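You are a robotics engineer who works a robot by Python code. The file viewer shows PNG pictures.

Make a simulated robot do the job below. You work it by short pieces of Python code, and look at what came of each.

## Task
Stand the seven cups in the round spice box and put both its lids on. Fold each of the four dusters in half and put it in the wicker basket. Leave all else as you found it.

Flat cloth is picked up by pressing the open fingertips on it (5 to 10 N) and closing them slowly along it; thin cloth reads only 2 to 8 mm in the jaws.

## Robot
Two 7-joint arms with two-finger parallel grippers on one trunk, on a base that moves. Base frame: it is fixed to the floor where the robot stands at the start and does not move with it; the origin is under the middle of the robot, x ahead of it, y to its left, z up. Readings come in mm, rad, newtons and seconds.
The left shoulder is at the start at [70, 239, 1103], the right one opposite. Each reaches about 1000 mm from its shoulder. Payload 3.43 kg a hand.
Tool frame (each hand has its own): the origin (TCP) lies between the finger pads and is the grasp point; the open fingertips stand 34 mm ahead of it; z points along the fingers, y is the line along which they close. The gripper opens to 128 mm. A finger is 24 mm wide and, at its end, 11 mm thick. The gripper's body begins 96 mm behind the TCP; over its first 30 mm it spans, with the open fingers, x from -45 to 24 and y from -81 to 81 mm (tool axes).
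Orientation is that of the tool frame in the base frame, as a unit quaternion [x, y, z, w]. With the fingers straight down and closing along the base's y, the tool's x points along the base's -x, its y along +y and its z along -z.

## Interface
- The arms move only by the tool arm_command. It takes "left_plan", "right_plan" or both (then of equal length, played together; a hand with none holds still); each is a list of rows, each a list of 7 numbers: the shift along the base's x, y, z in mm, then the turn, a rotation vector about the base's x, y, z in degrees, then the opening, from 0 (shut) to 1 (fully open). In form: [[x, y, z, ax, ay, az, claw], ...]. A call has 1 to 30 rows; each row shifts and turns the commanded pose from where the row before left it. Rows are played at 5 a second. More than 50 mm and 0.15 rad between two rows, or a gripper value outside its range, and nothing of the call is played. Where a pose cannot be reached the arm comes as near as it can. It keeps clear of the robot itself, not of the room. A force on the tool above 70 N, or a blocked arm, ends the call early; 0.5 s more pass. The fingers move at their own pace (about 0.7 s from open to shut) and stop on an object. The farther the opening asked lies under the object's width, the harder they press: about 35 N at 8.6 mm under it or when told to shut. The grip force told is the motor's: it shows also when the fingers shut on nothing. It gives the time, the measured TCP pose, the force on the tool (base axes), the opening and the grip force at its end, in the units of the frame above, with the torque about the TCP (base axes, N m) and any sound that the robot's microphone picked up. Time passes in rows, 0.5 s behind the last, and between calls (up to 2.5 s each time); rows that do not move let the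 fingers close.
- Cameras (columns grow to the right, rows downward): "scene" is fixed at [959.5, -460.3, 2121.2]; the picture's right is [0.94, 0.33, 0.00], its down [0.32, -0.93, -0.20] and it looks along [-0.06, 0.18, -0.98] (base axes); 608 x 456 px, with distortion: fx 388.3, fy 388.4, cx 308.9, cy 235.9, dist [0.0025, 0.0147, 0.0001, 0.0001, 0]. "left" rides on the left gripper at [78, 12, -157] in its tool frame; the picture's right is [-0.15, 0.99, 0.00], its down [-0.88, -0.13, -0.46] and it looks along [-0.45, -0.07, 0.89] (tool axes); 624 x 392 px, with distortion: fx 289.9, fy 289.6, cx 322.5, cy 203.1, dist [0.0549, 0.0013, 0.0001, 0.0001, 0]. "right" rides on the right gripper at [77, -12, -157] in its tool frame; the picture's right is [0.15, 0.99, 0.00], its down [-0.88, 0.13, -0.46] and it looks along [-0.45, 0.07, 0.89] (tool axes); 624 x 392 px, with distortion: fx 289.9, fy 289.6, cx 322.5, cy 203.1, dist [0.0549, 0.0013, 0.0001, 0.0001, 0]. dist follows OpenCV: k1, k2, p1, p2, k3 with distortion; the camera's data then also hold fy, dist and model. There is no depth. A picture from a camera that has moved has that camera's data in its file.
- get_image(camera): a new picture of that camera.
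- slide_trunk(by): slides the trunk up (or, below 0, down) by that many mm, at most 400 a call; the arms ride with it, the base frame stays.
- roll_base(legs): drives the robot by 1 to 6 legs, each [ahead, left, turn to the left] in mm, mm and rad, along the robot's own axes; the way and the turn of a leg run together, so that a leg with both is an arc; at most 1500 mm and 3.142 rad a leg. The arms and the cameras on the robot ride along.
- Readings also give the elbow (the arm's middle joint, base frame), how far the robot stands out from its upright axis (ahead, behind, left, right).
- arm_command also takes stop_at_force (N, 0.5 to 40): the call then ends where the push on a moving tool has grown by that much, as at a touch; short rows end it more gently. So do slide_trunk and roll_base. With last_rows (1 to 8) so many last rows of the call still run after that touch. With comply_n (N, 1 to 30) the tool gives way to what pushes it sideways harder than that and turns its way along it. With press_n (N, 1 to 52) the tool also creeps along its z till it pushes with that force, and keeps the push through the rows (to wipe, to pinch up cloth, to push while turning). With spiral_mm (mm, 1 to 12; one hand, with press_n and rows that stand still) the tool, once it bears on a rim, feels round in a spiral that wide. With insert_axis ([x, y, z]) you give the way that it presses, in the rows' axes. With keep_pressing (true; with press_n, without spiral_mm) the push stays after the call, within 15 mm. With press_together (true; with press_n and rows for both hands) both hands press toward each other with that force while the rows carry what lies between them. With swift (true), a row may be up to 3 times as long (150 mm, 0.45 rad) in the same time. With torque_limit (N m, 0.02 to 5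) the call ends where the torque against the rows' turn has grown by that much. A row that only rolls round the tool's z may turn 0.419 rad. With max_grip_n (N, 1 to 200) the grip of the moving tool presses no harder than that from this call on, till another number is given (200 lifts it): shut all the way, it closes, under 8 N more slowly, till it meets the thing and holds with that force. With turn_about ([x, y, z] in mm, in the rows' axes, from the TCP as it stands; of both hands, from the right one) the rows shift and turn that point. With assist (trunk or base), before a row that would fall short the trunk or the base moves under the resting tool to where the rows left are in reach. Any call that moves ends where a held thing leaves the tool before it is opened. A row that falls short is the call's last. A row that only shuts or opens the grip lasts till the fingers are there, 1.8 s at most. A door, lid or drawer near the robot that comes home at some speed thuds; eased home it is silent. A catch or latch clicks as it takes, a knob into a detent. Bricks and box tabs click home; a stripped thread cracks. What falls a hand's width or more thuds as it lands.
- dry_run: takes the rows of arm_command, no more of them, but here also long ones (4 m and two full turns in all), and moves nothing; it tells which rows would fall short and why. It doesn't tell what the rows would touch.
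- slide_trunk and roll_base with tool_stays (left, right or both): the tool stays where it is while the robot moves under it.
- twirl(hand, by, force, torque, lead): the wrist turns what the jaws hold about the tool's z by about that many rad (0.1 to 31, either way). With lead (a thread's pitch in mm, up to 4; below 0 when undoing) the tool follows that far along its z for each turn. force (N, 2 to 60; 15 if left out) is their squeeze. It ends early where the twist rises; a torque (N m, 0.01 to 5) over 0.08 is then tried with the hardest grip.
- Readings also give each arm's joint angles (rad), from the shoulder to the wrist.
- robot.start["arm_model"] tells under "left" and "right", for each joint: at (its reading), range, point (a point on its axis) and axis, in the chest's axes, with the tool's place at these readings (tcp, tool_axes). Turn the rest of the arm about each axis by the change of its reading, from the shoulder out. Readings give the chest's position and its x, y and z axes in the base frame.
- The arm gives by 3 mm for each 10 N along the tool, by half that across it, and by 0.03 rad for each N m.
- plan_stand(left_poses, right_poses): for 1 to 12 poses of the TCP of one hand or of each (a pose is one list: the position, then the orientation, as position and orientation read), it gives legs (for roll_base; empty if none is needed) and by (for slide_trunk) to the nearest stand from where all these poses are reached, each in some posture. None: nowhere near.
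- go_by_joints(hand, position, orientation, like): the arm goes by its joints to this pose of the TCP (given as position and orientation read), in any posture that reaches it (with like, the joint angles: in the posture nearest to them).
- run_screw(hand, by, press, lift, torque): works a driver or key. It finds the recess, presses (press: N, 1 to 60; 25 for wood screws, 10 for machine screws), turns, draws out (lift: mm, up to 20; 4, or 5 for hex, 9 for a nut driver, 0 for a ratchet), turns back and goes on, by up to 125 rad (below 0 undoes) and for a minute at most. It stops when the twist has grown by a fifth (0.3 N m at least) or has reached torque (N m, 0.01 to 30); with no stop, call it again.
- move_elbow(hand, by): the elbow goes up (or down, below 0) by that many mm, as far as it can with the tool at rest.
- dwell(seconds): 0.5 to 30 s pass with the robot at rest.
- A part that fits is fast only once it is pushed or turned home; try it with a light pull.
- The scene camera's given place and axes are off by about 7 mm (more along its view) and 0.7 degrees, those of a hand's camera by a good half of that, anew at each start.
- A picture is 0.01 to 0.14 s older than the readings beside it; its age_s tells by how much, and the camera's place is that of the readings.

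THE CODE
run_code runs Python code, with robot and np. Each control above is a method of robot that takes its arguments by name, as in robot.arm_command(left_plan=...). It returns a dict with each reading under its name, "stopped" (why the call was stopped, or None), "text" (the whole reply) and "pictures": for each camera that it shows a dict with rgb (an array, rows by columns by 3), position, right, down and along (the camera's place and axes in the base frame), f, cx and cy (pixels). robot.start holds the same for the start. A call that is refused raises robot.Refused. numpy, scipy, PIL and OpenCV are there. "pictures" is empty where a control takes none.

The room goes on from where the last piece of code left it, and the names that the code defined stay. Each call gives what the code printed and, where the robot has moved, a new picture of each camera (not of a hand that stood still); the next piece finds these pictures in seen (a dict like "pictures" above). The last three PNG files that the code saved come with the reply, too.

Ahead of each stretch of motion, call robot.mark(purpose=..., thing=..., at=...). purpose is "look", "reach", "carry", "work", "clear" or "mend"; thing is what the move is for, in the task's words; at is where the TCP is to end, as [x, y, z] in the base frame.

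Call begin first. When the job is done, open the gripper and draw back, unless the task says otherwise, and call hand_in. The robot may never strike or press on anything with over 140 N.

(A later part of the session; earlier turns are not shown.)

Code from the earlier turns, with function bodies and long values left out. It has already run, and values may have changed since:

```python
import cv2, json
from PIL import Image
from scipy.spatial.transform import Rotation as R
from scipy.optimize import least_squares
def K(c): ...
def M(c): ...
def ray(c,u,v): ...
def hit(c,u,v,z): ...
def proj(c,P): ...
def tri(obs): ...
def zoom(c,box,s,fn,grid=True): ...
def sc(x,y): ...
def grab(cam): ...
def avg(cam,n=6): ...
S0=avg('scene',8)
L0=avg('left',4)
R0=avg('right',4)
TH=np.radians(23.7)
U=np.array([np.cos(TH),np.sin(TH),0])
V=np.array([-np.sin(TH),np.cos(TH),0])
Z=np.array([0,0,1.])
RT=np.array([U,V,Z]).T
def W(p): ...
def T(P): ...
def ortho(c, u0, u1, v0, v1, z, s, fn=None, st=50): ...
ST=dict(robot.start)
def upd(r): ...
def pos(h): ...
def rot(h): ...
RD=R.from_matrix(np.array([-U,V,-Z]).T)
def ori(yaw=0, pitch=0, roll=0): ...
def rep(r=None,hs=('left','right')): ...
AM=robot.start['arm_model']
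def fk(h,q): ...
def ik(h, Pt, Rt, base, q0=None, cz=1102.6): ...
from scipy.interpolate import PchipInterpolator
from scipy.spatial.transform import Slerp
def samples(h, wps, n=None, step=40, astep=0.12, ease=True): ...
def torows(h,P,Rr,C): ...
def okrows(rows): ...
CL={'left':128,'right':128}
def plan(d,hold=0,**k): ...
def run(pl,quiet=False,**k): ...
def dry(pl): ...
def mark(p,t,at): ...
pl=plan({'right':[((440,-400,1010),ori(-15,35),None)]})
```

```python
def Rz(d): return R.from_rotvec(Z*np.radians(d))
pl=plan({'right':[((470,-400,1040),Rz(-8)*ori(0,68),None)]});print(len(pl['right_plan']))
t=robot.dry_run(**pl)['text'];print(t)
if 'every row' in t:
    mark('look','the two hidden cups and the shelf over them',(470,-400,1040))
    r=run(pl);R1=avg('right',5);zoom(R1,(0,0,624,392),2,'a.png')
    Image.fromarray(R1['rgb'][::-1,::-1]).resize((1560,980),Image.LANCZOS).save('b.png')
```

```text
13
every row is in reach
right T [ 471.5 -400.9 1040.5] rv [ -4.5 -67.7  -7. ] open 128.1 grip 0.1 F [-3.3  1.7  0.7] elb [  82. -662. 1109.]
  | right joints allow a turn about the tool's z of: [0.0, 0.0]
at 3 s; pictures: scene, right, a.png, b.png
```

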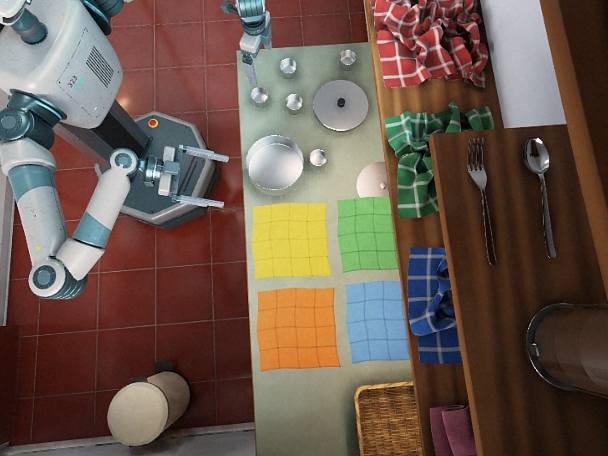

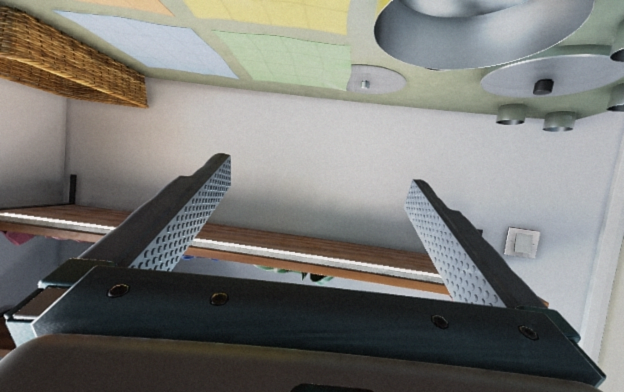

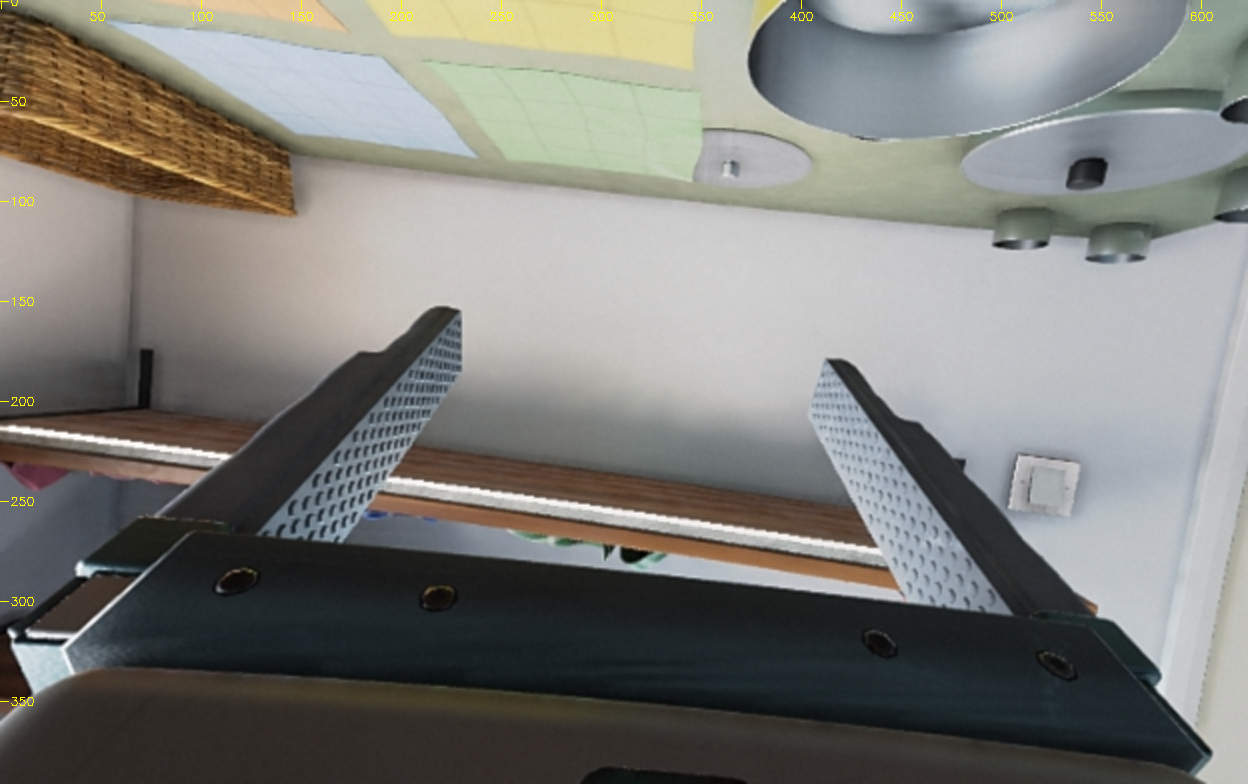

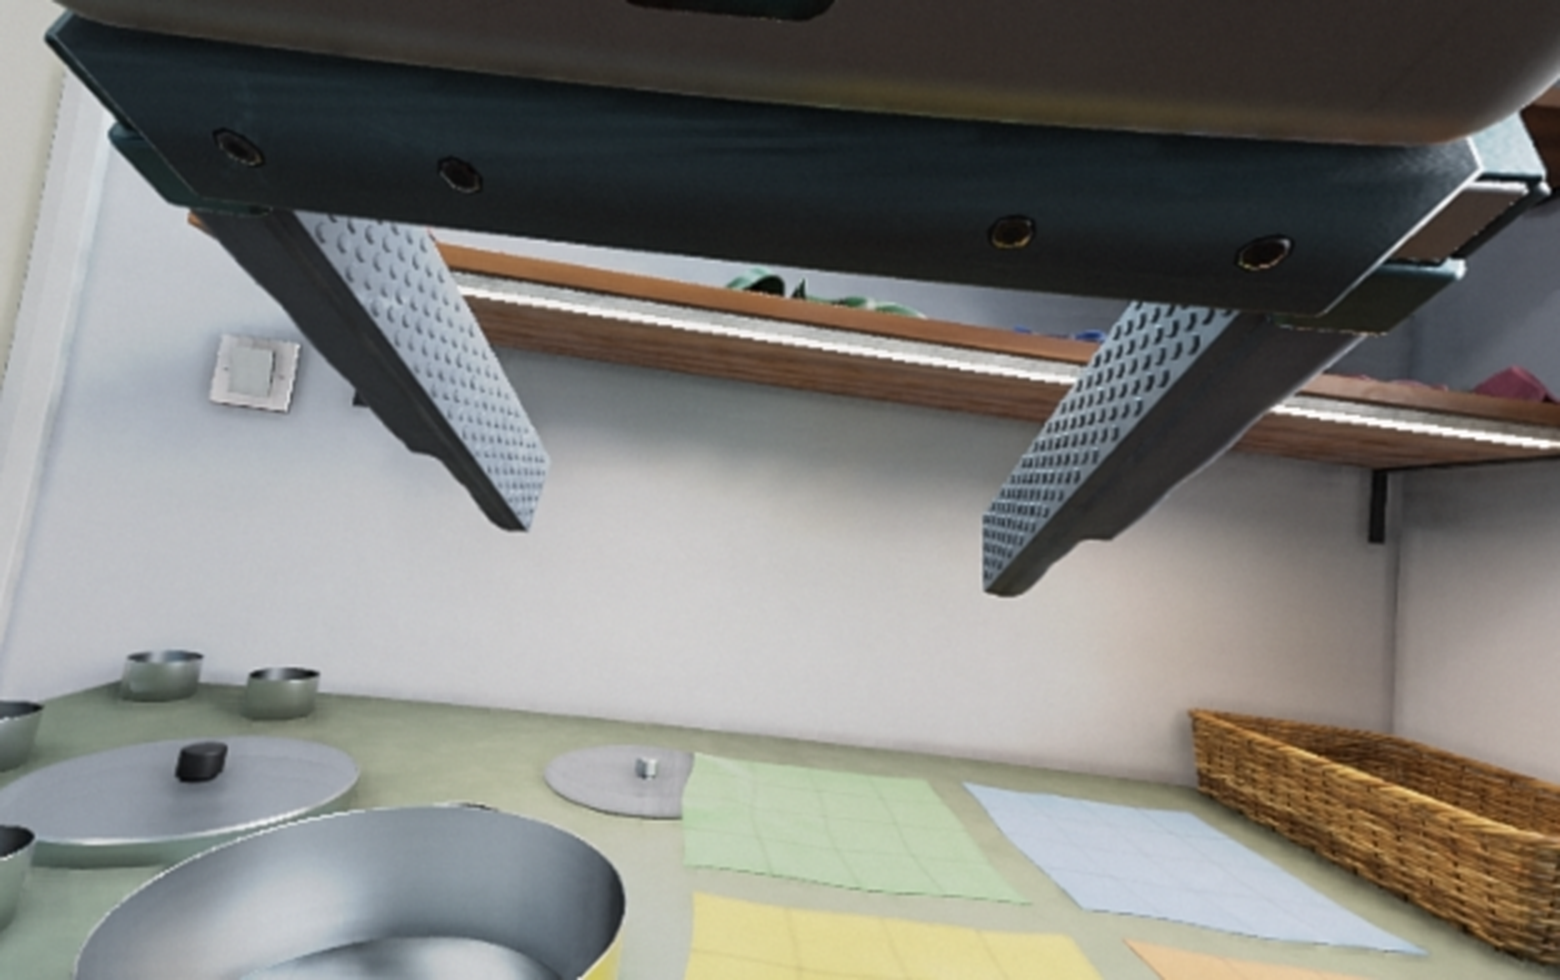

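```python
print(ST['right_joint angles'])
def hT(c,u,v,z): return T(hit(c,u,v,z)).round(1)
def hitu(c,px,py,u0):
    d=T(ray(c,px,py));o=T(c['position']);return (o+d*(u0-o[0])/d[0]).round(1)
for z in (790,800):
    print(z,'Ycorner',hT(R1,346,34.5,z),'Yfar r',hT(R1,186,2,z),'G',hT(R1,350,46,z),hT(R1,212,30,z),hT(R1,255,79,z),'B',hT(R1,192,28,z),hT(R1,237,78,z),hT(R1,146,65,z),hT(R1,59,11,z))
    print('wall',hT(R1,300,99,z),hT(R1,450,112,z),hT(R1,575,118,z),hT(R1,160,79,z))
    print('cups',hT(R1,511,109,z),hT(R1,559,116,z),'tops',hT(R1,510,122,z+40),hT(R1,557.5,128.5,z+40))
for u0 in (880,900,920,940): print(u0,'shelf top',hitu(R1,300,273,u0),'low',hitu(R1,300,264,u0),'light',hitu(R1,300,254,u0+25),'corner',hitu(R1,548,304,u0))
for u0 in (1150,1200): print('junction',hitu(R1,300,237,u0),'room corner',hitu(R1,66,130,u0),'basket',hitu(R1,147,107,u0-30))
ortho(R1,500,1250,-1350,300,800,0.9,'a.png')
print(T(tri([(S0,*sc(605,405)),(R1,542.5,90)])[0]),T(tri([(S0,*sc(818,825)),(R1,364.5,87)])[0]))
```

```text
[1.581, 0.963, -1.471, 2.517, -2.637, 1.323, -1.737]
790 Ycorner [ 796.3 -422.9  790. ] Yfar r [ 753.7 -667.5  790. ] G [ 834.2 -415.9  790. ] [ 831.7 -664.8  790. ] [1073.8 -664.7  790. ] B [ 833.7 -702.5  790. ] [1083.9 -717.2  790. ] [1074.8 -960.3  790. ] [ 839.5 -950.8  790. ]
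wall [1215.7 -567.3  790. ] [1181.  -124.9  790. ] [1132.6  162.9  790. ] [1190.5 -999.5  790. ]
cups [1102.    -4.3  790. ] [1126.6  122.2  790. ] tops [1070.   -15.8  830. ] [1090.7  103.   830. ]
800 Ycorner [ 775.2 -421.5  800. ] Yfar r [ 734.5 -655.7  800. ] G [ 811.6 -414.7  800. ] [ 809.2 -653.2  800. ] [1041. -653.  800.] B [ 811.  -689.3  800. ] [1050.8 -703.3  800. ] [1042.  -936.2  800. ] [ 816.6 -927.1  800. ]
wall [1176.9 -559.7  800. ] [1143.8 -136.   800. ] [1097.3  139.7  800. ] [1152.9 -973.8  800. ]
cups [1068.1  -20.5  800. ] [1091.7  100.7  800. ] tops [1030.9  -34.7  840. ] [1050.4   78.1  840. ]
880 shelf top [ 880.  -457.7 1224.9] low [ 880.  -460.1 1206.2] light [ 905.  -465.9 1192.2] corner [ 880.    15.6 1204.7]
900 shelf top [ 900.  -460.  1231.6] low [ 900.  -462.5 1212.3] light [ 925.  -468.5 1197.7] corner [ 900.    29.4 1210.8]
920 shelf top [ 920.  -462.4 1238.4] low [ 920.  -465.  1218.4] light [ 945.  -471.  1203.1] corner [ 920.    43.3 1216.9]
940 shelf top [ 940.  -464.8 1245.2] low [ 940.  -467.4 1224.6] light [ 965.  -473.6 1208.5] corner [ 940.    57.1 1223. ]
junction [1150.  -503.8 1207.3] room corner [ 1150.  -1243.2   985.1] basket [1120.  -983.5  890.2]
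junction [1200.  -510.5 1217.9] room corner [ 1200.  -1293.3   982.7] basket [ 1170.  -1019.7   881.9]
[868.9189914  -63.90317559 824.74365074] [ 990.5635158  -379.4960108   805.16427806]
at 3 s; pictures: a.png
```

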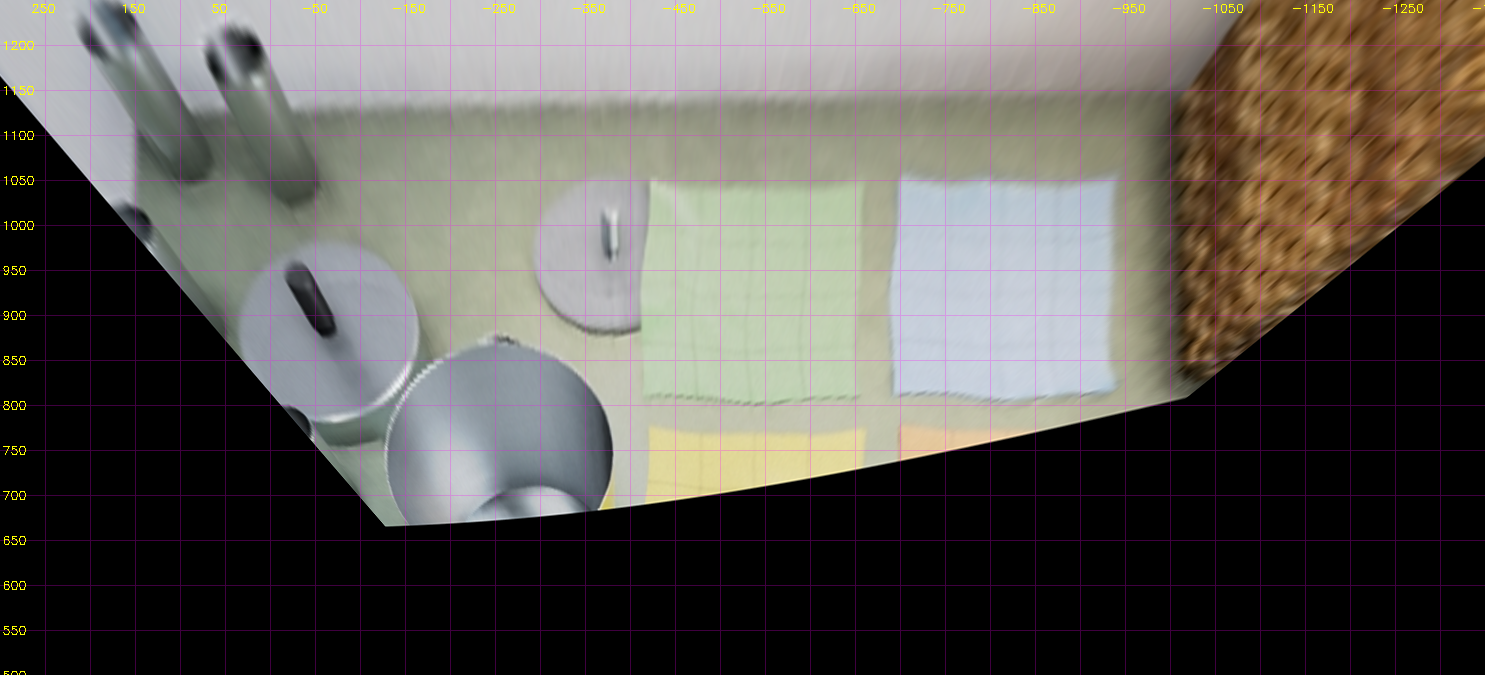

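```python
S1=avg('scene',6);zoom(S1,(0,0,260,300),4,'a.png')
for z in (800,850,900,950,1000,1100,1200):
    print(z,[hit(S1,*p,z).round() for p in [(96,127),(122,85),(56,106),(85,14)]])
for z in (200,300,400,600,800):
    print('col',z,[hit(S1,*p,z).round() for p in [(135,125),(120,100),(118,150)]])
tg=[(590,-10,830),(705,95,830),(925,120,830),(1105,-5,830),(1135,125,830),(785,-275,830),(570,-290,830),(630,-350,900),(690,-290,900)]
for b in [(330,0,0),(340,-60,0),(330,-30,-.2),(330,-100,-.35)]:
    print(b)
    for P in tg: print('  ',P,ik('left',P,ori(-30),b))
    for P in [(1000,-380,830),(630,-290,880)]: print('  R',P,ik('right',P,ori(0),b,q0=robot.start['right_joint angles']))
```

```text
800 [array([  2., -86., 800.]), array([ 21., 100., 800.]), array([-171.,  -60.,  800.]), array([-238.,  329.,  800.])]
850 [array([  38., -101.,  850.]), array([ 56.,  79., 850.]), array([-128.,  -75.,  850.]), array([-192.,  299.,  850.])]
900 [array([  75., -115.,  900.]), array([ 92.,  58., 900.]), array([-86., -90., 900.]), array([-147.,  269.,  900.])]
950 [array([ 111., -129.,  950.]), array([127.,  37., 950.]), array([ -43., -105.,  950.]), array([-102.,  239.,  950.])]
1000 [array([ 147., -143., 1000.]), array([ 163.,   15., 1000.]), array([  -0., -120., 1000.]), array([ -57.,  209., 1000.])]
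1100 [array([ 220., -171., 1100.]), array([ 234.,  -27., 1100.]), array([  85., -151., 1100.]), array([  34.,  150., 1100.])]
1200 [array([ 292., -200., 1200.]), array([ 305.,  -70., 1200.]), array([ 171., -181., 1200.]), array([ 125.,   90., 1200.])]
col 200 [array([-243.,  163.,  200.]), array([-378.,  269.,  200.]), array([-268.,    3.,  200.])]
col 300 [array([-180.,  130.,  300.]), array([-309.,  231.,  300.]), array([-204.,  -21.,  300.])]
col 400 [array([-117.,   98.,  400.]), array([-239.,  193.,  400.]), array([-140.,  -45.,  400.])]
col 600 [array([  8.,  33., 600.]), array([-100.,  118.,  600.]), array([-13., -93., 600.])]
col 800 [array([133., -32., 800.]), array([ 39.,  42., 800.]), array([ 115., -142.,  800.])]
(330, 0, 0)
   (590, -10, 830) (np.float64(7.4), array([ 1.5 ,  0.06, -1.66,  2.46,  1.47, -1.57,  1.88]), array([ 824.,  232., 1070.]))
   (705, 95, 830) (np.float64(0.0), array([ 1.53,  0.52, -1.66,  2.42,  1.47, -1.52,  1.38]), array([ 783.,  423., 1085.]))
   (925, 120, 830) (np.float64(0.0), array([ 1.57,  0.52, -1.68,  1.75,  1.56, -1.47,  0.71]), array([ 783.,  425., 1101.]))
   (1105, -5, 830) (np.float64(0.1), array([ 1.54, -0.07, -1.68,  0.59,  1.65, -1.49,  0.14]), array([ 820.,  176., 1090.]))
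   (1135, 125, 830) (np.float64(0.1), array([ 1.54,  0.12, -1.68,  0.62,  1.64, -1.49, -0.02]), array([ 825.,  258., 1090.]))
   (785, -275, 830) (np.float64(0.0), array([ 1.57, -0.35, -1.68,  1.32,  1.6 , -1.47,  1.15]), array([ 787.,   61., 1100.]))
   (570, -290, 830) (np.float64(56.9), array([ 1.36, -0.35, -1.57,  1.86,  1.4 , -1.57,  1.68]), array([ 779.,   61., 1025.]))
   (630, -350, 900) (np.float64(79.6), array([ 1.69, -0.35, -1.57,  1.68,  1.66, -1.36,  1.5 ]), array([ 784.,   61., 1150.]))
   (690, -290, 900) (np.float64(20.1), array([ 1.68, -0.35, -1.57,  1.58,  1.67, -1.49,  1.41]), array([ 784.,   61., 1146.]))
  R (1000, -380, 830) (np.float64(0.0), array([ 1.55,  0.85, -1.65,  1.44, -1.57,  1.48, -2.55]), array([ 703., -539., 1096.]))
  R (630, -290, 880) (np.float64(69.1), array([ 1.8 ,  1.17, -1.8 ,  2.46, -1.39,  1.5 , -1.87]), array([ 589., -621., 1141.]))
(340, -60, 0)
   (590, -10, 830) (np.float64(47.9), array([ 1.55,  0.16, -1.72,  2.46,  1.54, -1.49,  1.78]), array([ 834.,  216., 1093.]))
   (705, 95, 830) (np.float64(11.4), array([ 1.55,  0.69, -1.7 ,  2.46,  1.48, -1.5 ,  1.26]), array([ 757.,  426., 1094.]))
   (925, 120, 830) (np.float64(0.0), array([ 1.57,  0.66, -1.68,  1.83,  1.55, -1.46,  0.65]), array([ 765.,  415., 1102.]))
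   (1105, -5, 830) (np.float64(0.1), array([ 1.55,  0.12, -1.67,  0.86,  1.63, -1.48,  0.21]), array([ 835.,  197., 1094.]))
   (1135, 125, 830) (np.float64(0.1), array([ 1.55,  0.27, -1.67,  0.79,  1.63, -1.48, -0.01]), array([ 827.,  262., 1093.]))
   (785, -275, 830) (np.float64(0.0), array([ 1.57, -0.21, -1.67,  1.56,  1.57, -1.47,  1.24]), array([ 818.,   60., 1100.]))
   (570, -290, 830) (np.float64(22.3), array([ 1.35, -0.35, -1.57,  1.97,  1.41, -1.67,  1.78]), array([7.88e+02, 1.00e+00, 1.02e+03]))
   (630, -350, 900) (np.float64(39.0), array([ 1.7 , -0.35, -1.57,  1.75,  1.68, -1.42,  1.58]), array([7.930e+02, 1.000e+00, 1.157e+03]))
   (690, -290, 900) (np.float64(0.0), array([ 1.7 , -0.28, -1.59,  1.73,  1.69, -1.49,  1.49]), array([ 804.,   28., 1158.]))
  R (1000, -380, 830) (np.float64(0.0), array([ 1.55,  0.79, -1.65,  1.53, -1.58,  1.48, -2.4 ]), array([ 730., -581., 1096.]))
  R (630, -290, 880) (np.float64(81.1), array([ 1.81,  0.91, -1.82,  2.46, -1.36,  1.43, -1.63]), array([ 688., -617., 1165.]))
(330, -30, -0.2)
   (590, -10, 830) (np.float64(58.9), array([ 1.57,  0.22, -1.75,  2.46,  1.56, -1.47,  1.91]), array([ 871.,  168., 1100.]))
   (705, 95, 830) (np.float64(35.4), array([ 1.61,  0.8 , -1.78,  2.46,  1.53, -1.44,  1.33]), array([ 813.,  408., 1110.]))
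   (925, 120, 830) (np.float64(0.0), array([ 1.58,  0.87, -1.69,  1.95,  1.54, -1.46,  0.76]), array([ 798.,  431., 1104.]))
   (1105, -5, 830) (np.float64(0.0), array([ 1.56,  0.38, -1.68,  1.07,  1.62, -1.47,  0.37]), array([ 869.,  235., 1097.]))
   (1135, 125, 830) (np.float64(0.0), array([ 1.56,  0.56, -1.68,  1.04,  1.62, -1.47,  0.16]), array([ 854.,  311., 1097.]))
   (785, -275, 830) (np.float64(0.0), array([ 1.57, -0.05, -1.67,  1.61,  1.56, -1.47,  1.34]), array([ 849.,   55., 1099.]))
   (570, -290, 830) (np.float64(0.0), array([ 1.55, -0.31, -1.66,  1.91,  1.52, -1.5 ,  1.9 ]), array([ 801.,  -44., 1093.]))
   (630, -350, 900) (np.float64(0.0), array([ 1.71, -0.33, -1.6 ,  1.64,  1.7 , -1.49,  1.64]), array([ 791.,  -53., 1159.]))
   (690, -290, 900) (np.float64(0.0), array([ 1.69, -0.14, -1.6 ,  1.76,  1.69, -1.5 ,  1.57]), array([ 831.,   17., 1156.]))
  R (1000, -380, 830) (np.float64(0.0), array([ 1.55,  0.49, -1.65,  1.24, -1.56,  1.49, -2.59]), array([ 697., -527., 1094.]))
  R (630, -290, 880) (np.float64(34.6), array([ 1.68,  0.81, -1.66,  2.46, -1.45,  1.51, -1.69]), array([ 602., -622., 1136.]))
(330, -100, -0.35)
   (590, -10, 830) (np.float64(127.5), array([ 1.72,  0.49, -1.99,  2.46,  1.66, -1.26,  1.72]), array([ 900.,  132., 1151.]))
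   (705, 95, 830) (np.float64(73.5), array([ 1.84,  1.24, -2.08,  2.46,  1.59, -1.36,  1.  ]), array([ 762.,  419., 1133.]))
   (925, 120, 830) (np.float64(0.0), array([ 1.61,  1.24, -1.73,  2.07,  1.52, -1.46,  0.65]), array([ 767.,  416., 1105.]))
   (1105, -5, 830) (np.float64(0.0), array([ 1.57,  0.76, -1.69,  1.35,  1.6 , -1.46,  0.41]), array([ 879.,  244., 1102.]))
   (1135, 125, 830) (np.float64(0.0), array([ 1.57,  0.92, -1.69,  1.24,  1.61, -1.46,  0.14]), array([ 852.,  306., 1101.]))
   (785, -275, 830) (np.float64(0.0), array([ 1.56,  0.28, -1.66,  1.95,  1.53, -1.49,  1.49]), array([ 899.,   42., 1095.]))
   (570, -290, 830) (np.float64(0.0), array([ 1.51, -0.07, -1.65,  2.22,  1.48, -1.55,  2.12]), array([ 851., -102., 1076.]))
   (630, -350, 900) (np.float64(0.0), array([ 1.7 , -0.05, -1.6 ,  1.98,  1.68, -1.49,  1.86]), array([ 851.,  -95., 1161.]))
   (690, -290, 900) (np.float64(0.0), array([ 1.69,  0.15, -1.6 ,  2.08,  1.67, -1.5 ,  1.76]), array([ 884.,  -14., 1156.]))
  R (1000, -380, 830) (np.float64(0.1), array([ 1.55,  0.17, -1.65,  1.07, -1.55,  1.49, -2.58]), array([ 698., -530., 1093.]))
  R (630, -290, 880) (np.float64(1.5), array([ 1.61,  0.44, -1.57,  2.46, -1.53,  1.56, -1.47]), array([ 635., -628., 1120.]))
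at 3 s; pictures: a.png
```

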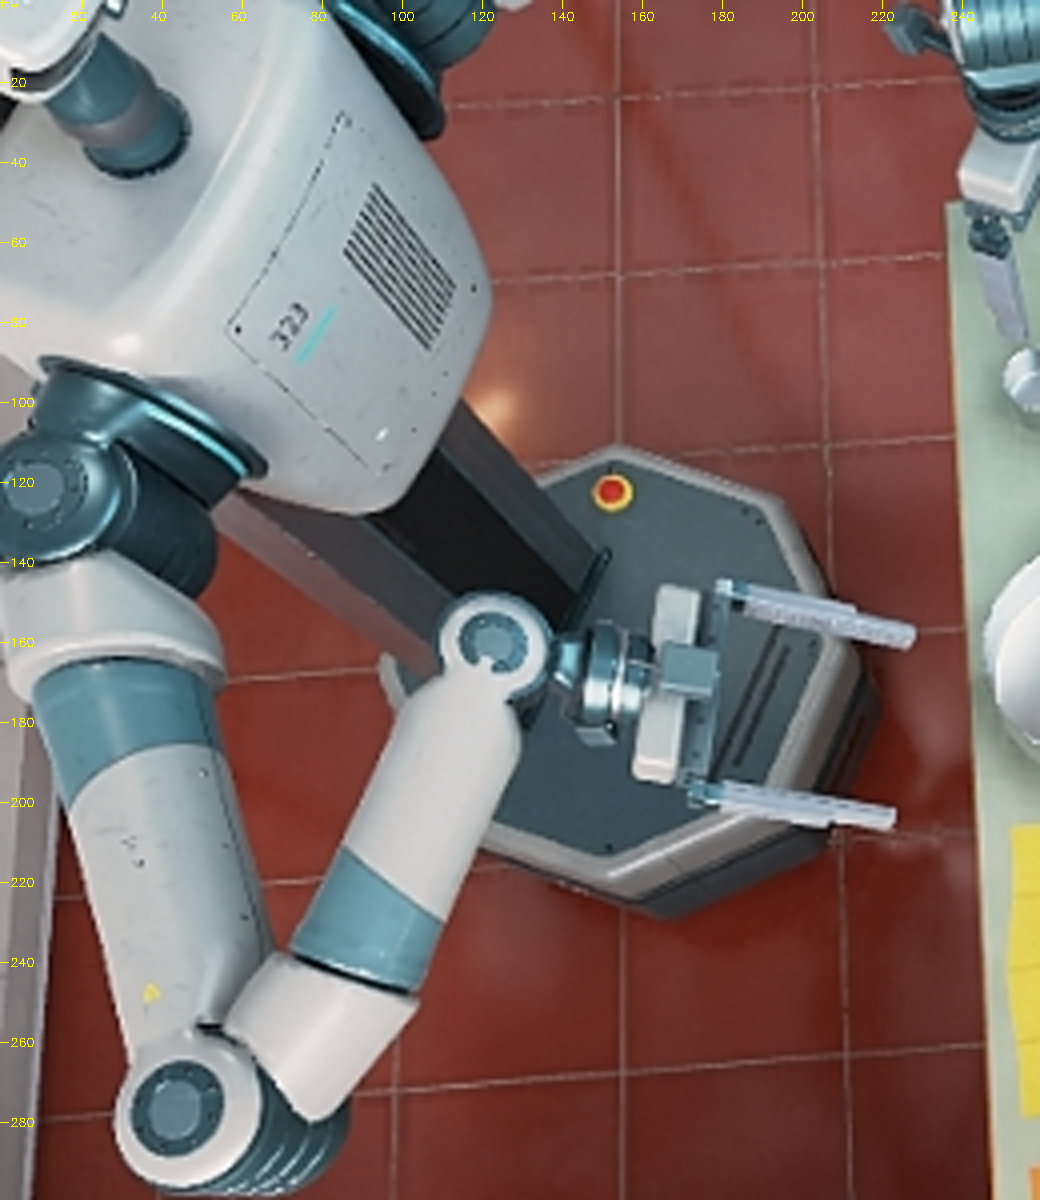

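```python
tg=[(590,-10,835),(705,95,835),(1105,-5,835),(1135,125,835),(570,-290,835),(600,-350,930),(690,-290,930)]
q0L=robot.start['left_joint angles'];q0R=robot.start['right_joint angles']
for b in [(273,76,-.25),(260,60,-.35),(240,80,-.414),(285,50,-.25),(265,40,-.33)]:
    print(b)
    for P in tg:
        e,q,el=ik('left',P,ori(-30),b);print('  ',P,e,q[[1,3,5]],el)
    for P in [(1000,-380,830),(630,-290,900)]:
        e,q,el=ik('right',P,ori(0),b,q0=q0R);print('  R',P,e,q[[1,3,5]],el)
```

```text
(273, 76, -0.25)
   (590, -10, 835) 0.0 [ 0.2   2.37 -1.55] [ 821.  236. 1081.]
   (705, 95, 835) 0.0 [ 0.62  2.34 -1.51] [ 807.  417. 1094.]
   (1105, -5, 835) 1.5 [-0.05  0.22 -1.51] [ 795.  134. 1086.]
   (1135, 125, 835) 0.2 [ 0.24  0.49 -1.5 ] [ 824.  256. 1091.]
   (570, -290, 835) 9.9 [-0.35  1.54 -1.58] [ 729.   23. 1064.]
   (600, -350, 930) 44.0 [-0.35  1.39 -1.45] [ 725.   24. 1170.]
   (690, -290, 930) 0.0 [-0.29  1.28 -1.55] [ 741.   44. 1168.]
  R (1000, -380, 830) 17.3 [0.36 0.77 1.48] [ 646. -392. 1088.]
  R (630, -290, 900) 0.0 [1.01 2.33 1.6 ] [ 440. -569. 1124.]
(260, 60, -0.35)
   (590, -10, 835) 0.0 [ 0.34  2.45 -1.56] [ 831.  227. 1078.]
   (705, 95, 835) 0.0 [ 0.79  2.41 -1.51] [ 804.  417. 1095.]
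   (1105, -5, 835) 0.1 [ 0.25  0.59 -1.5 ] [ 826.  186. 1093.]
   (1135, 125, 835) 0.1 [ 0.46  0.67 -1.49] [ 833.  276. 1094.]
   (570, -290, 835) 0.0 [-0.23  1.62 -1.47] [ 7.430e+02 -1.000e+00  1.104e+03]
   (600, -350, 930) 0.0 [-0.33  1.32 -1.54] [ 711.  -30. 1172.]
   (690, -290, 930) 0.0 [-0.12  1.42 -1.55] [ 765.   40. 1169.]
  R (1000, -380, 830) 35.7 [0.18 0.67 1.45] [ 625. -376. 1088.]
  R (630, -290, 900) 0.0 [0.82 2.23 1.59] [ 438. -568. 1126.]
(240, 80, -0.414)
   (590, -10, 835) 0.0 [ 0.4   2.41 -1.55] [ 824.  234. 1082.]
   (705, 95, 835) 0.0 [ 0.84  2.37 -1.5 ] [ 801.  418. 1097.]
   (1105, -5, 835) 0.2 [ 0.23  0.43 -1.5 ] [ 811.  162. 1090.]
   (1135, 125, 835) 0.1 [ 0.46  0.56 -1.5 ] [ 826.  260. 1093.]
   (570, -290, 835) 0.0 [-0.18  1.57 -1.47] [ 732.    5. 1104.]
   (600, -350, 930) 0.0 [-0.29  1.26 -1.55] [ 698.  -26. 1169.]
   (690, -290, 930) 0.0 [-0.08  1.36 -1.56] [ 753.   42. 1166.]
  R (1000, -380, 830) 65.6 [0.1  0.62 1.38] [ 593. -348. 1090.]
  R (630, -290, 900) 0.0 [0.74 2.1  1.59] [ 407. -544. 1127.]
(285, 50, -0.25)
   (590, -10, 835) 0.0 [ 0.23  2.45 -1.57] [ 835.  224. 1076.]
   (705, 95, 835) 0.0 [ 0.68  2.41 -1.52] [ 810.  416. 1092.]
   (1105, -5, 835) 0.1 [ 0.15  0.63 -1.5 ] [ 831.  192. 1094.]
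   (1135, 125, 835) 0.1 [ 0.37  0.7  -1.49] [ 837.  283. 1095.]
   (570, -290, 835) 0.0 [-0.35  1.62 -1.47] [ 744.   -2. 1105.]
   (600, -350, 930) 27.9 [-0.35  1.44 -1.47] [ 736.   -2. 1174.]
   (690, -290, 930) 0.0 [-0.23  1.42 -1.54] [ 767.   39. 1171.]
  R (1000, -380, 830) 1.1 [0.34 0.78 1.51] [ 663. -410. 1086.]
  R (630, -290, 900) 0.0 [0.96 2.38 1.59] [ 470. -588. 1125.]
(265, 40, -0.33)
   (590, -10, 835) 8.4 [ 0.35  2.46 -1.54] [ 833.  222. 1083.]
   (705, 95, 835) 0.0 [ 0.82  2.43 -1.51] [ 797.  419. 1095.]
   (1105, -5, 835) 0.1 [ 0.28  0.67 -1.49] [ 831.  192. 1094.]
   (1135, 125, 835) 0.1 [ 0.48  0.71 -1.49] [ 833.  276. 1095.]
   (570, -290, 835) 0.0 [-0.22  1.69 -1.48] [ 752.   -7. 1103.]
   (600, -350, 930) 0.0 [-0.31  1.4  -1.53] [ 723.  -35. 1174.]
   (690, -290, 930) 0.0 [-0.1   1.49 -1.54] [ 775.   37. 1170.]
  R (1000, -380, 830) 23.0 [0.18 0.67 1.47] [ 639. -389. 1087.]
  R (630, -290, 900) 0.0 [0.8  2.27 1.59] [ 459. -582. 1127.]
at 3 s; pictures: none, as the robot has not moved
```

```python
def toolrect(c,Ptcp,Rtool,plane,val,a0,a1,b0,b1,s,fn):
    aa=a0+(np.arange(int((a1-a0)*s))+.5)/s;bb=b0+(np.arange(int((b1-b0)*s))+.5)/s
    A,B=np.meshgrid(aa,bb)
    P=np.stack([np.full_like(A,val),A,B],-1) if plane=='x' else np.stack([A,np.full_like(A,val),B],-1)
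    q=proj(c,Rtool.apply(P.reshape(-1,3))+Ptcp).reshape(*A.shape,2).astype(np.float32)
    o=cv2.remap(np.ascontiguousarray(c['rgb']),q[...,0],q[...,1],cv2.INTER_CUBIC)
    for a in range(int(np.ceil(a0/10))*10,int(a1),10): x=int((a-a0)*s);cv2.line(o,(x,0),(x,o.shape[0]),(255,255,0),1);cv2.putText(o,str(a),(x+2,12),0,.4,(255,255,255),1)
    for b in range(int(np.ceil(b0/10))*10,int(b1),10): y=int((b-b0)*s);cv2.line(o,(0,y),(o.shape[1],y),(255,255,0),1);cv2.putText(o,str(b),(2,y-2),0,.4,(255,255,255),1)
    if fn: Image.fromarray(o).save(fn)
    return o
a=toolrect(R1,pos('right'),rot('right'),'x',12,50,105,-60,45,7,None);b=toolrect(R1,pos('right'),rot('right'),'y',64,-30,30,-60,45,7,None);c=toolrect(R1,pos('right'),rot('right'),'x',12,-105,-50,-60,45,7,None)
Image.fromarray(np.hstack([c,a,b])).save('a.png')
zoom(L0,(20,70,480,330),3,'b.png')
```

```text
at 3 s; pictures: a.png, b.png
```

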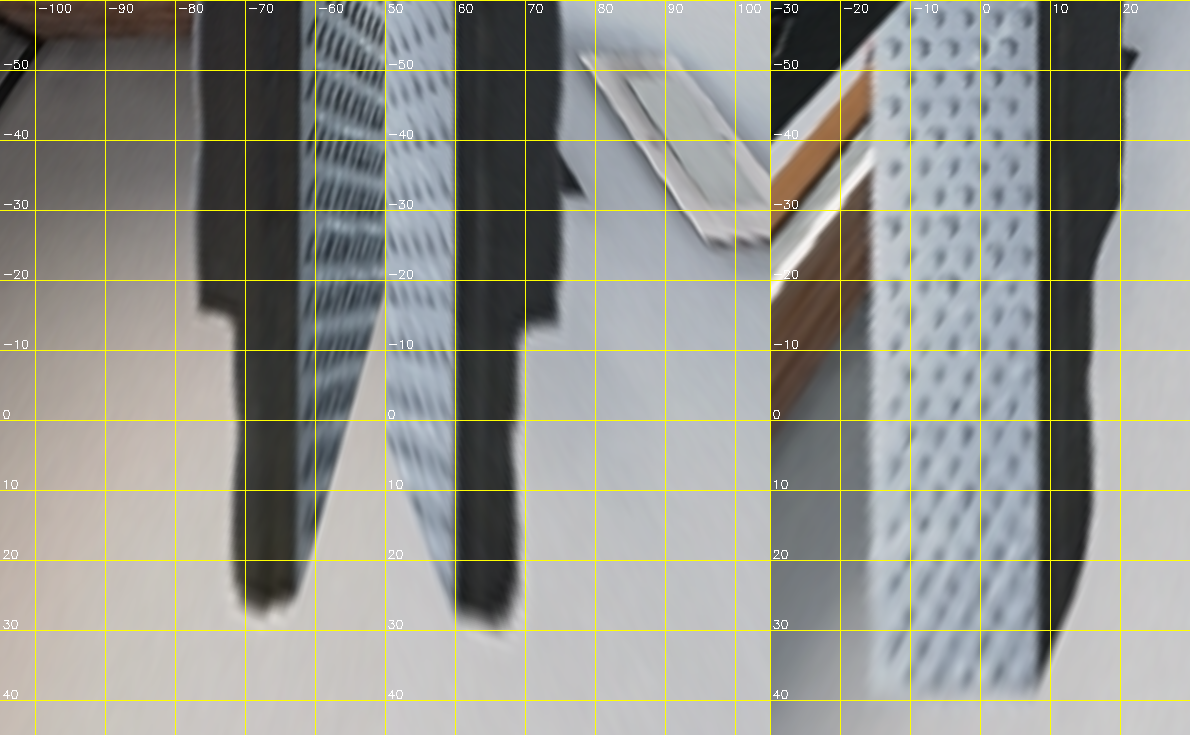

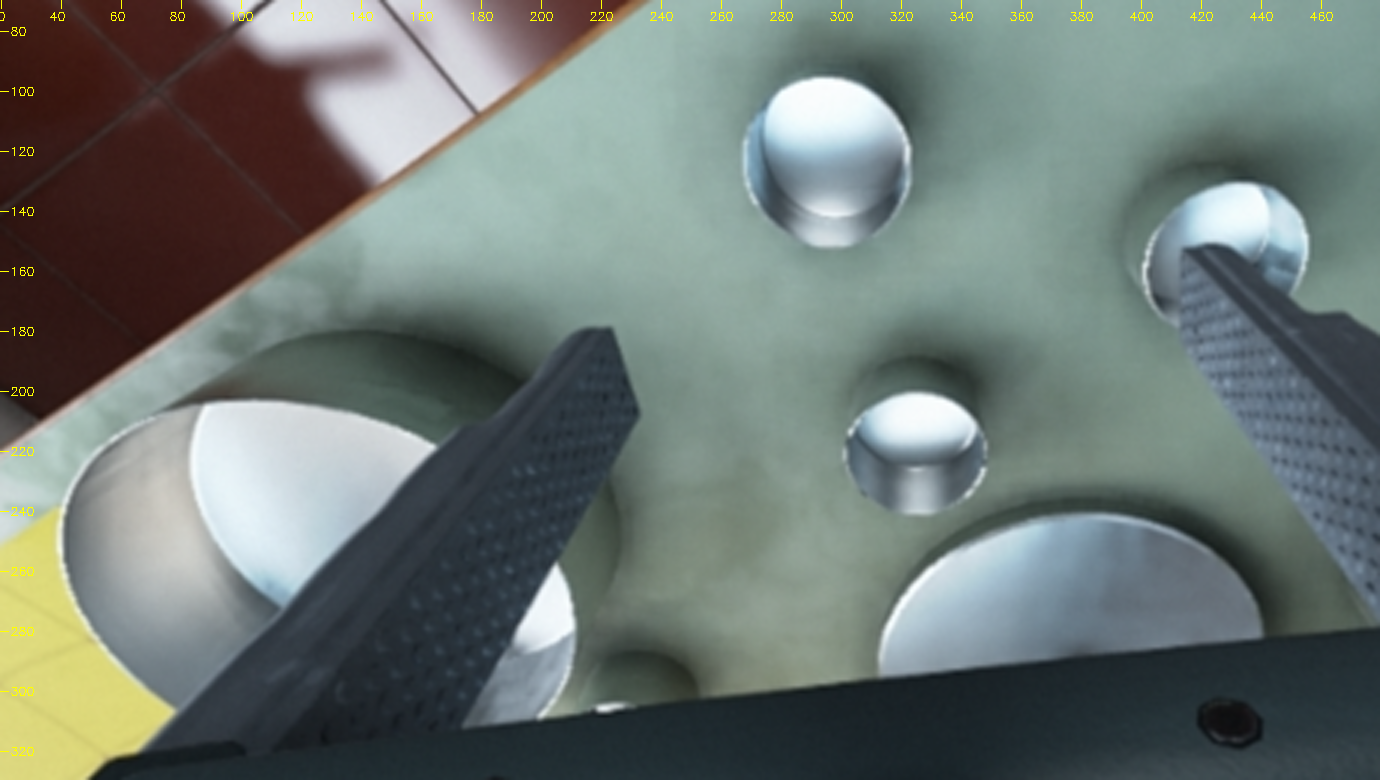

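```python
print(hT(L0,295.5,123.5,830),hT(L0,325,220.5,830),hT(L0,428.5,155.5,830))
pl=plan({'left':[((596,-9,905),ori(-25),10)],'right':[((520,-600,960),ori(0,10,45),None)]});print(len(pl['left_plan']))
t=robot.dry_run(**pl)['text'];print(t)
if 'every row' in t:
    mark('reach','first cup',(596,-9,905))
    r=run(pl);L1=avg('left',5);R2=avg('right',5);zoom(L1,(0,0,624,392),2,'a.png');zoom(R2,(0,0,624,392),2,'b.png')
```

```text
[596.6  -4.6 830. ] [717.3 -42.1 830. ] [707.1 103.  830. ]
13
right hand would fall short: row 11, 12, 13 (row 11: joint 7 at its end (1 is at the shoulder); short by 5.0 mm and 0.035 rad; another posture of the arm reaches the last pose; with assist the robot looks for a place from which the rows are in reach)
at 3 s; pictures: scene
```

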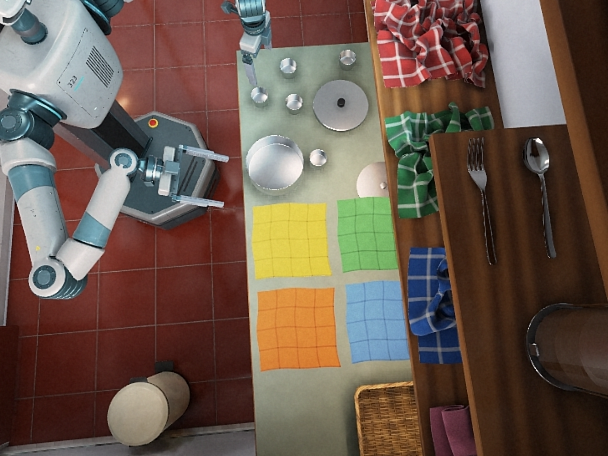

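```python
B0=(*T([-2.3,4.2,0])[:2],-TH-0.005)
def camat(h,P,Rt):
    c=dict(robot.start['pictures'][h]);R0_=R.from_quat(robot.start[h+'_orientation']);p0=np.array(robot.start[h+'_position'])
    D=Rt*R0_.inv();c['position']=W(P)+D.apply(c['position']-p0)
    for k in('right','down','along'): c[k]=D.apply(c[k])
    return c
for P,o in [((520,-600,960),(-25,15,35)),((500,-600,970),(-35,20,35)),((480,-580,970),(-30,20,30)),((480,-580,970),(-20,15,25))]:
    print(P,o,ik('right',P,ori(*o),B0),ik('right',P,ori(*o),(330,-100,-.2)),proj(camat('right',P,ori(*o)),[W((630,-290,850)),W((630,-290,790))]).round())
```

```text
(520, -600, 960) (-25, 15, 35) (np.float64(0.1), array([ 1.32,  0.73, -0.86,  1.03, -1.37,  1.75, -2.71]), array([ 157., -619., 1043.])) (np.float64(0.0), array([ 1.87,  1.99, -1.62,  2.24, -0.95,  1.49, -2.51]), array([ 133., -718., 1058.])) [[458.  99.]
 [422.  94.]]
(500, -600, 970) (-35, 20, 35) (np.float64(0.1), array([ 1.29,  0.84, -0.88,  1.21, -1.3 ,  1.63, -2.46]), array([ 112., -639., 1041.])) (np.float64(0.0), array([ 1.92,  2.09, -1.59,  2.28, -0.94,  1.5 , -2.34]), array([ 102., -695., 1040.])) [[448.  68.]
 [412.  67.]]
(480, -580, 970) (-30, 20, 30) (np.float64(0.0), array([ 1.32,  0.92, -0.98,  1.4 , -1.3 ,  1.55, -2.47]), array([  82., -650., 1052.])) (np.float64(0.0), array([ 1.91,  2.13, -1.52,  2.39, -0.98,  1.51, -2.38]), array([  85., -682., 1038.])) [[462.  99.]
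 [427.  92.]]
(480, -580, 970) (-20, 15, 25) (np.float64(0.0), array([ 1.37,  0.88, -1.02,  1.38, -1.36,  1.64, -2.64]), array([ 102., -645., 1064.])) (np.float64(0.0), array([ 1.86,  2.07, -1.46,  2.41, -1.02,  1.57, -2.5 ]), array([ 104., -699., 1055.])) [[478. 145.]
 [446. 131.]]
at 3 s; pictures: none, as the robot has not moved
```

```python
pl=plan({'left':[((597,-6,905),ori(-25),10)],'right':[((500,-600,965),ori(-22,15,35),None)]});print(len(pl['left_plan']))
t=robot.dry_run(**pl)['text'];print(t)
if 'short' not in t:
    mark('reach','first cup',(597,-6,905))
    r=run(pl);L1=avg('left',5);R2=avg('right',5);zoom(L1,(0,0,624,392),2,'a.png');zoom(R2,(0,0,624,392),2,'b.png')
```

```text
13
every row is in reach
left T [596.5  -6.4 906. ] rv [  0.2   0.2 -25.2] open 9.9 grip 0.1 F [-0.   0.2 -0.2] elb [ 564.  332. 1141.]
right T [ 497.8 -597.9  965.6] rv [ 36.9  -8.  -26. ] open 128.1 grip 0.1 F [-0.5 -0.2  1.2] elb [ 104. -655. 1112.]
  | left joints allow a turn about the tool's z of: [4.014, -1.745]
  | right joints allow a turn about the tool's z of: [6.109, -0.175]
at 7 s; pictures: scene, right, left, a.png, b.png
```

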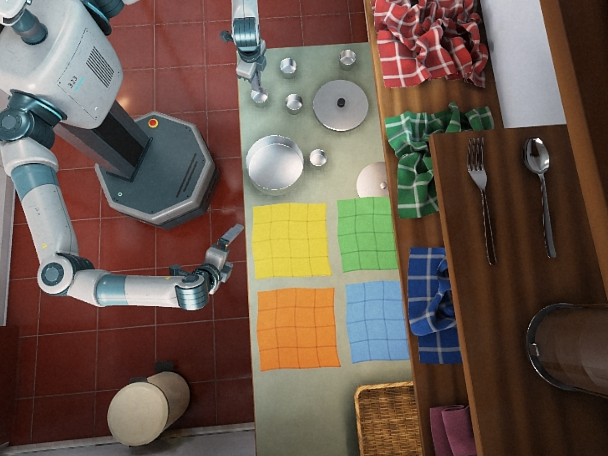

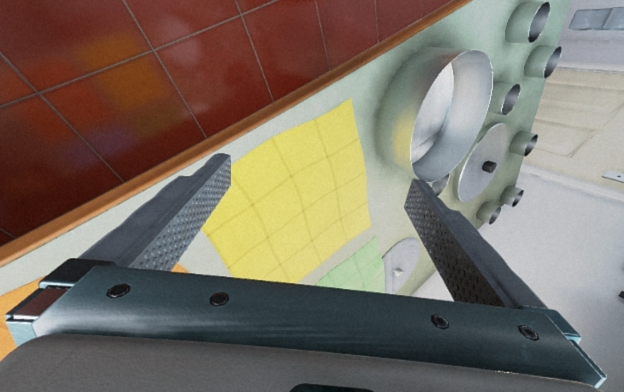

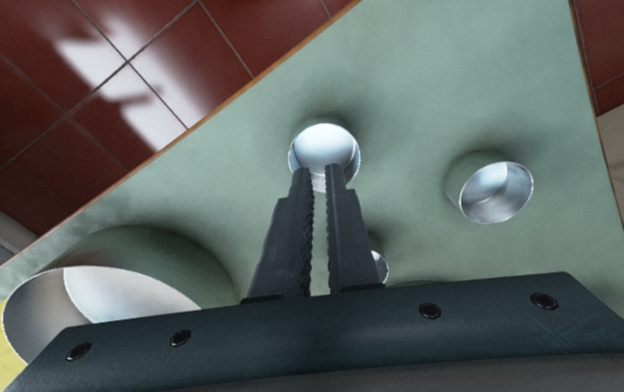

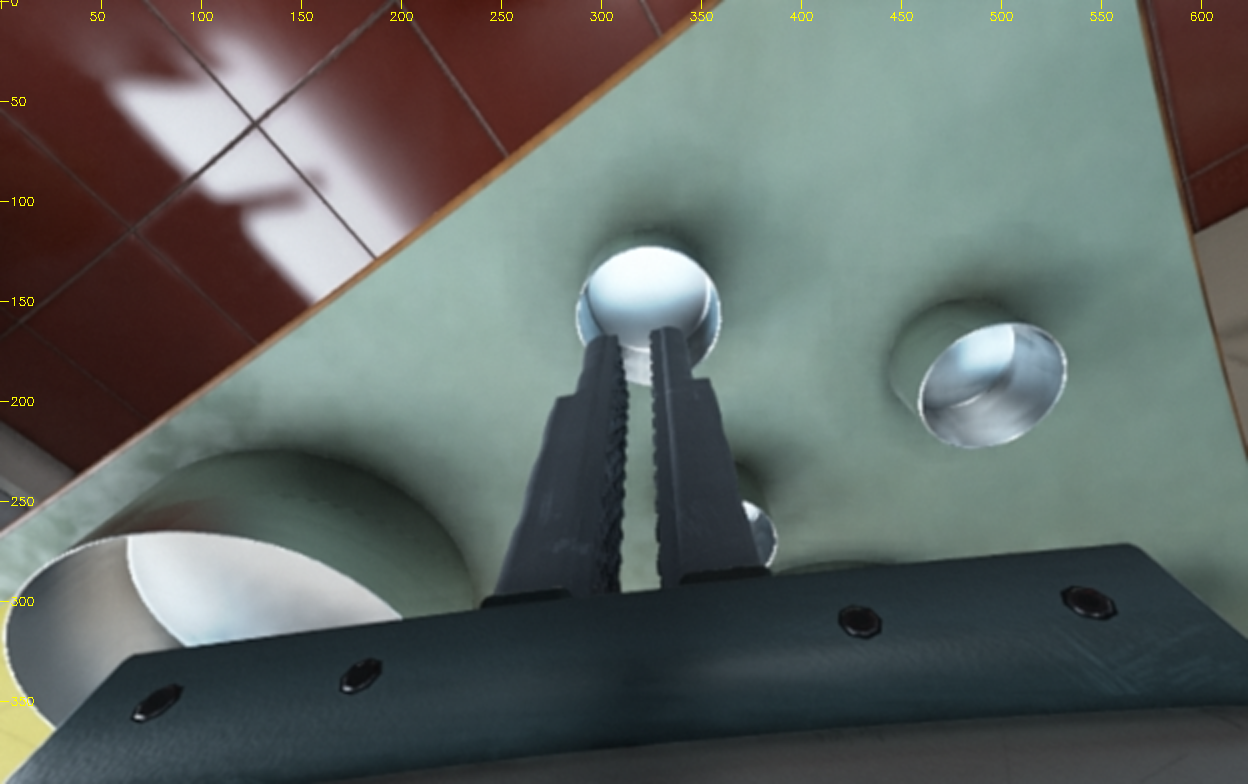

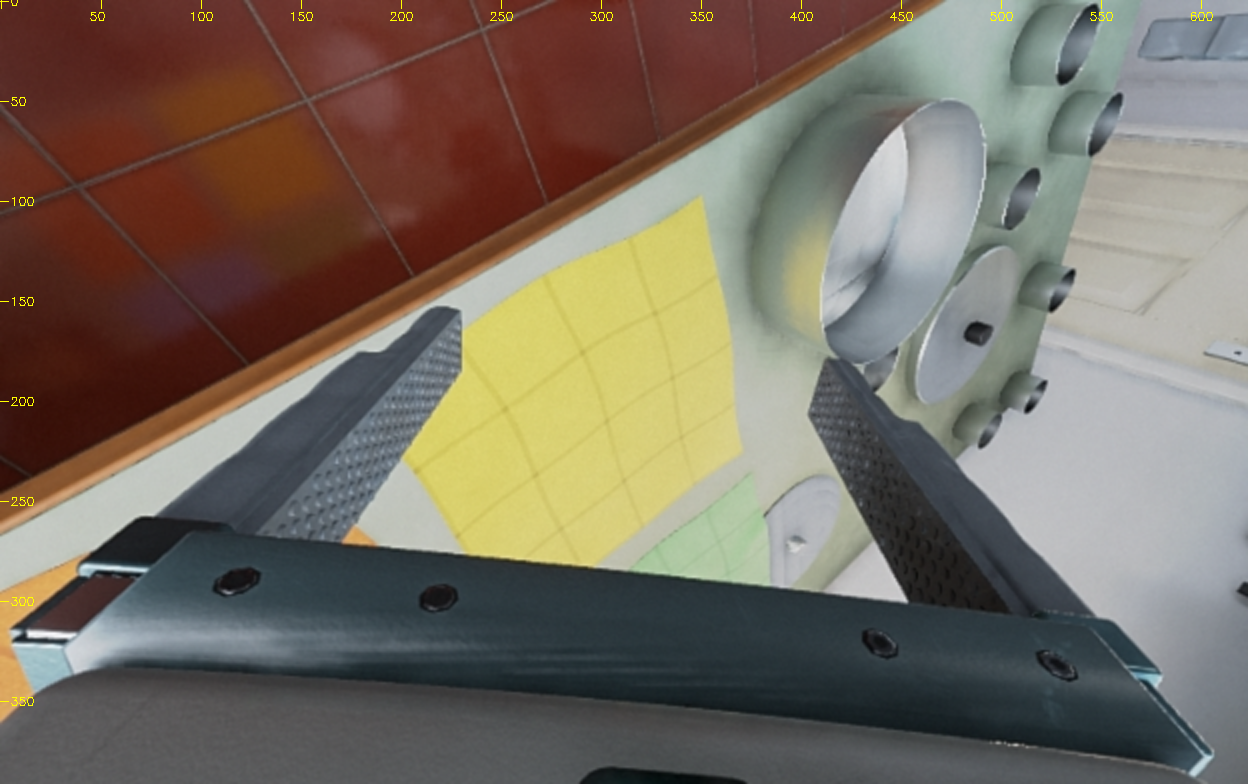

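```python
def tag(c,h):
    c['h']=h
    if h!='scene':
        R0_=R.from_quat(robot.start[h+'_orientation']);c0=robot.start['pictures'][h]
        D=R.from_matrix(M(c).T@M(c0));c['Rt']=D*R0_
        c['Pt']=np.array(c['position'])-D.apply(np.array(c0['position'])-robot.start[h+'_position'])
    return c
for c,h in[(S0,'scene'),(S1,'scene'),(L0,'left'),(L1,'left'),(R0,'right'),(R1,'right'),(R2,'right')]: tag(c,h)
def gam(c,g=0.6): return (255*(c['rgb']/255.)**g).astype(np.uint8)
def zoom2(im,box,s,st=10):
    x0,y0,x1,y1=box
    o=cv2.resize(np.ascontiguousarray(im[y0:y1,x0:x1]),None,fx=s,fy=s,interpolation=cv2.INTER_CUBIC)
    for x in range((x0+st-1)//st*st,x1,st):
        X=int((x-x0+.5)*s);cv2.putText(o,str(x),(X-12,12),0,.35,(255,255,0),1)
        for y in range((y0+st-1)//st*st,y1,st): cv2.circle(o,(X,int((y-y0+.5)*s)),1,(255,0,0),-1)
    for y in range((y0+st-1)//st*st,y1,st): cv2.putText(o,str(y),(0,int((y-y0+.5)*s)+4),0,.35,(255,255,0),1)
    return o
Image.fromarray(np.hstack([zoom2(gam(L0),(100,140,250,330),5),zoom2(gam(L0),(390,140,540,330),5)])).save('a.png')
Image.fromarray(np.hstack([zoom2(gam(R1),(100,140,250,330),5),zoom2(gam(R1),(390,140,540,330),5)])).save('b.png')
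Image.fromarray(zoom2(R2['rgb'],(340,0,580,290),4,20)).save('c.png')
```

```text
at 7 s; pictures: a.png, b.png, c.png
```

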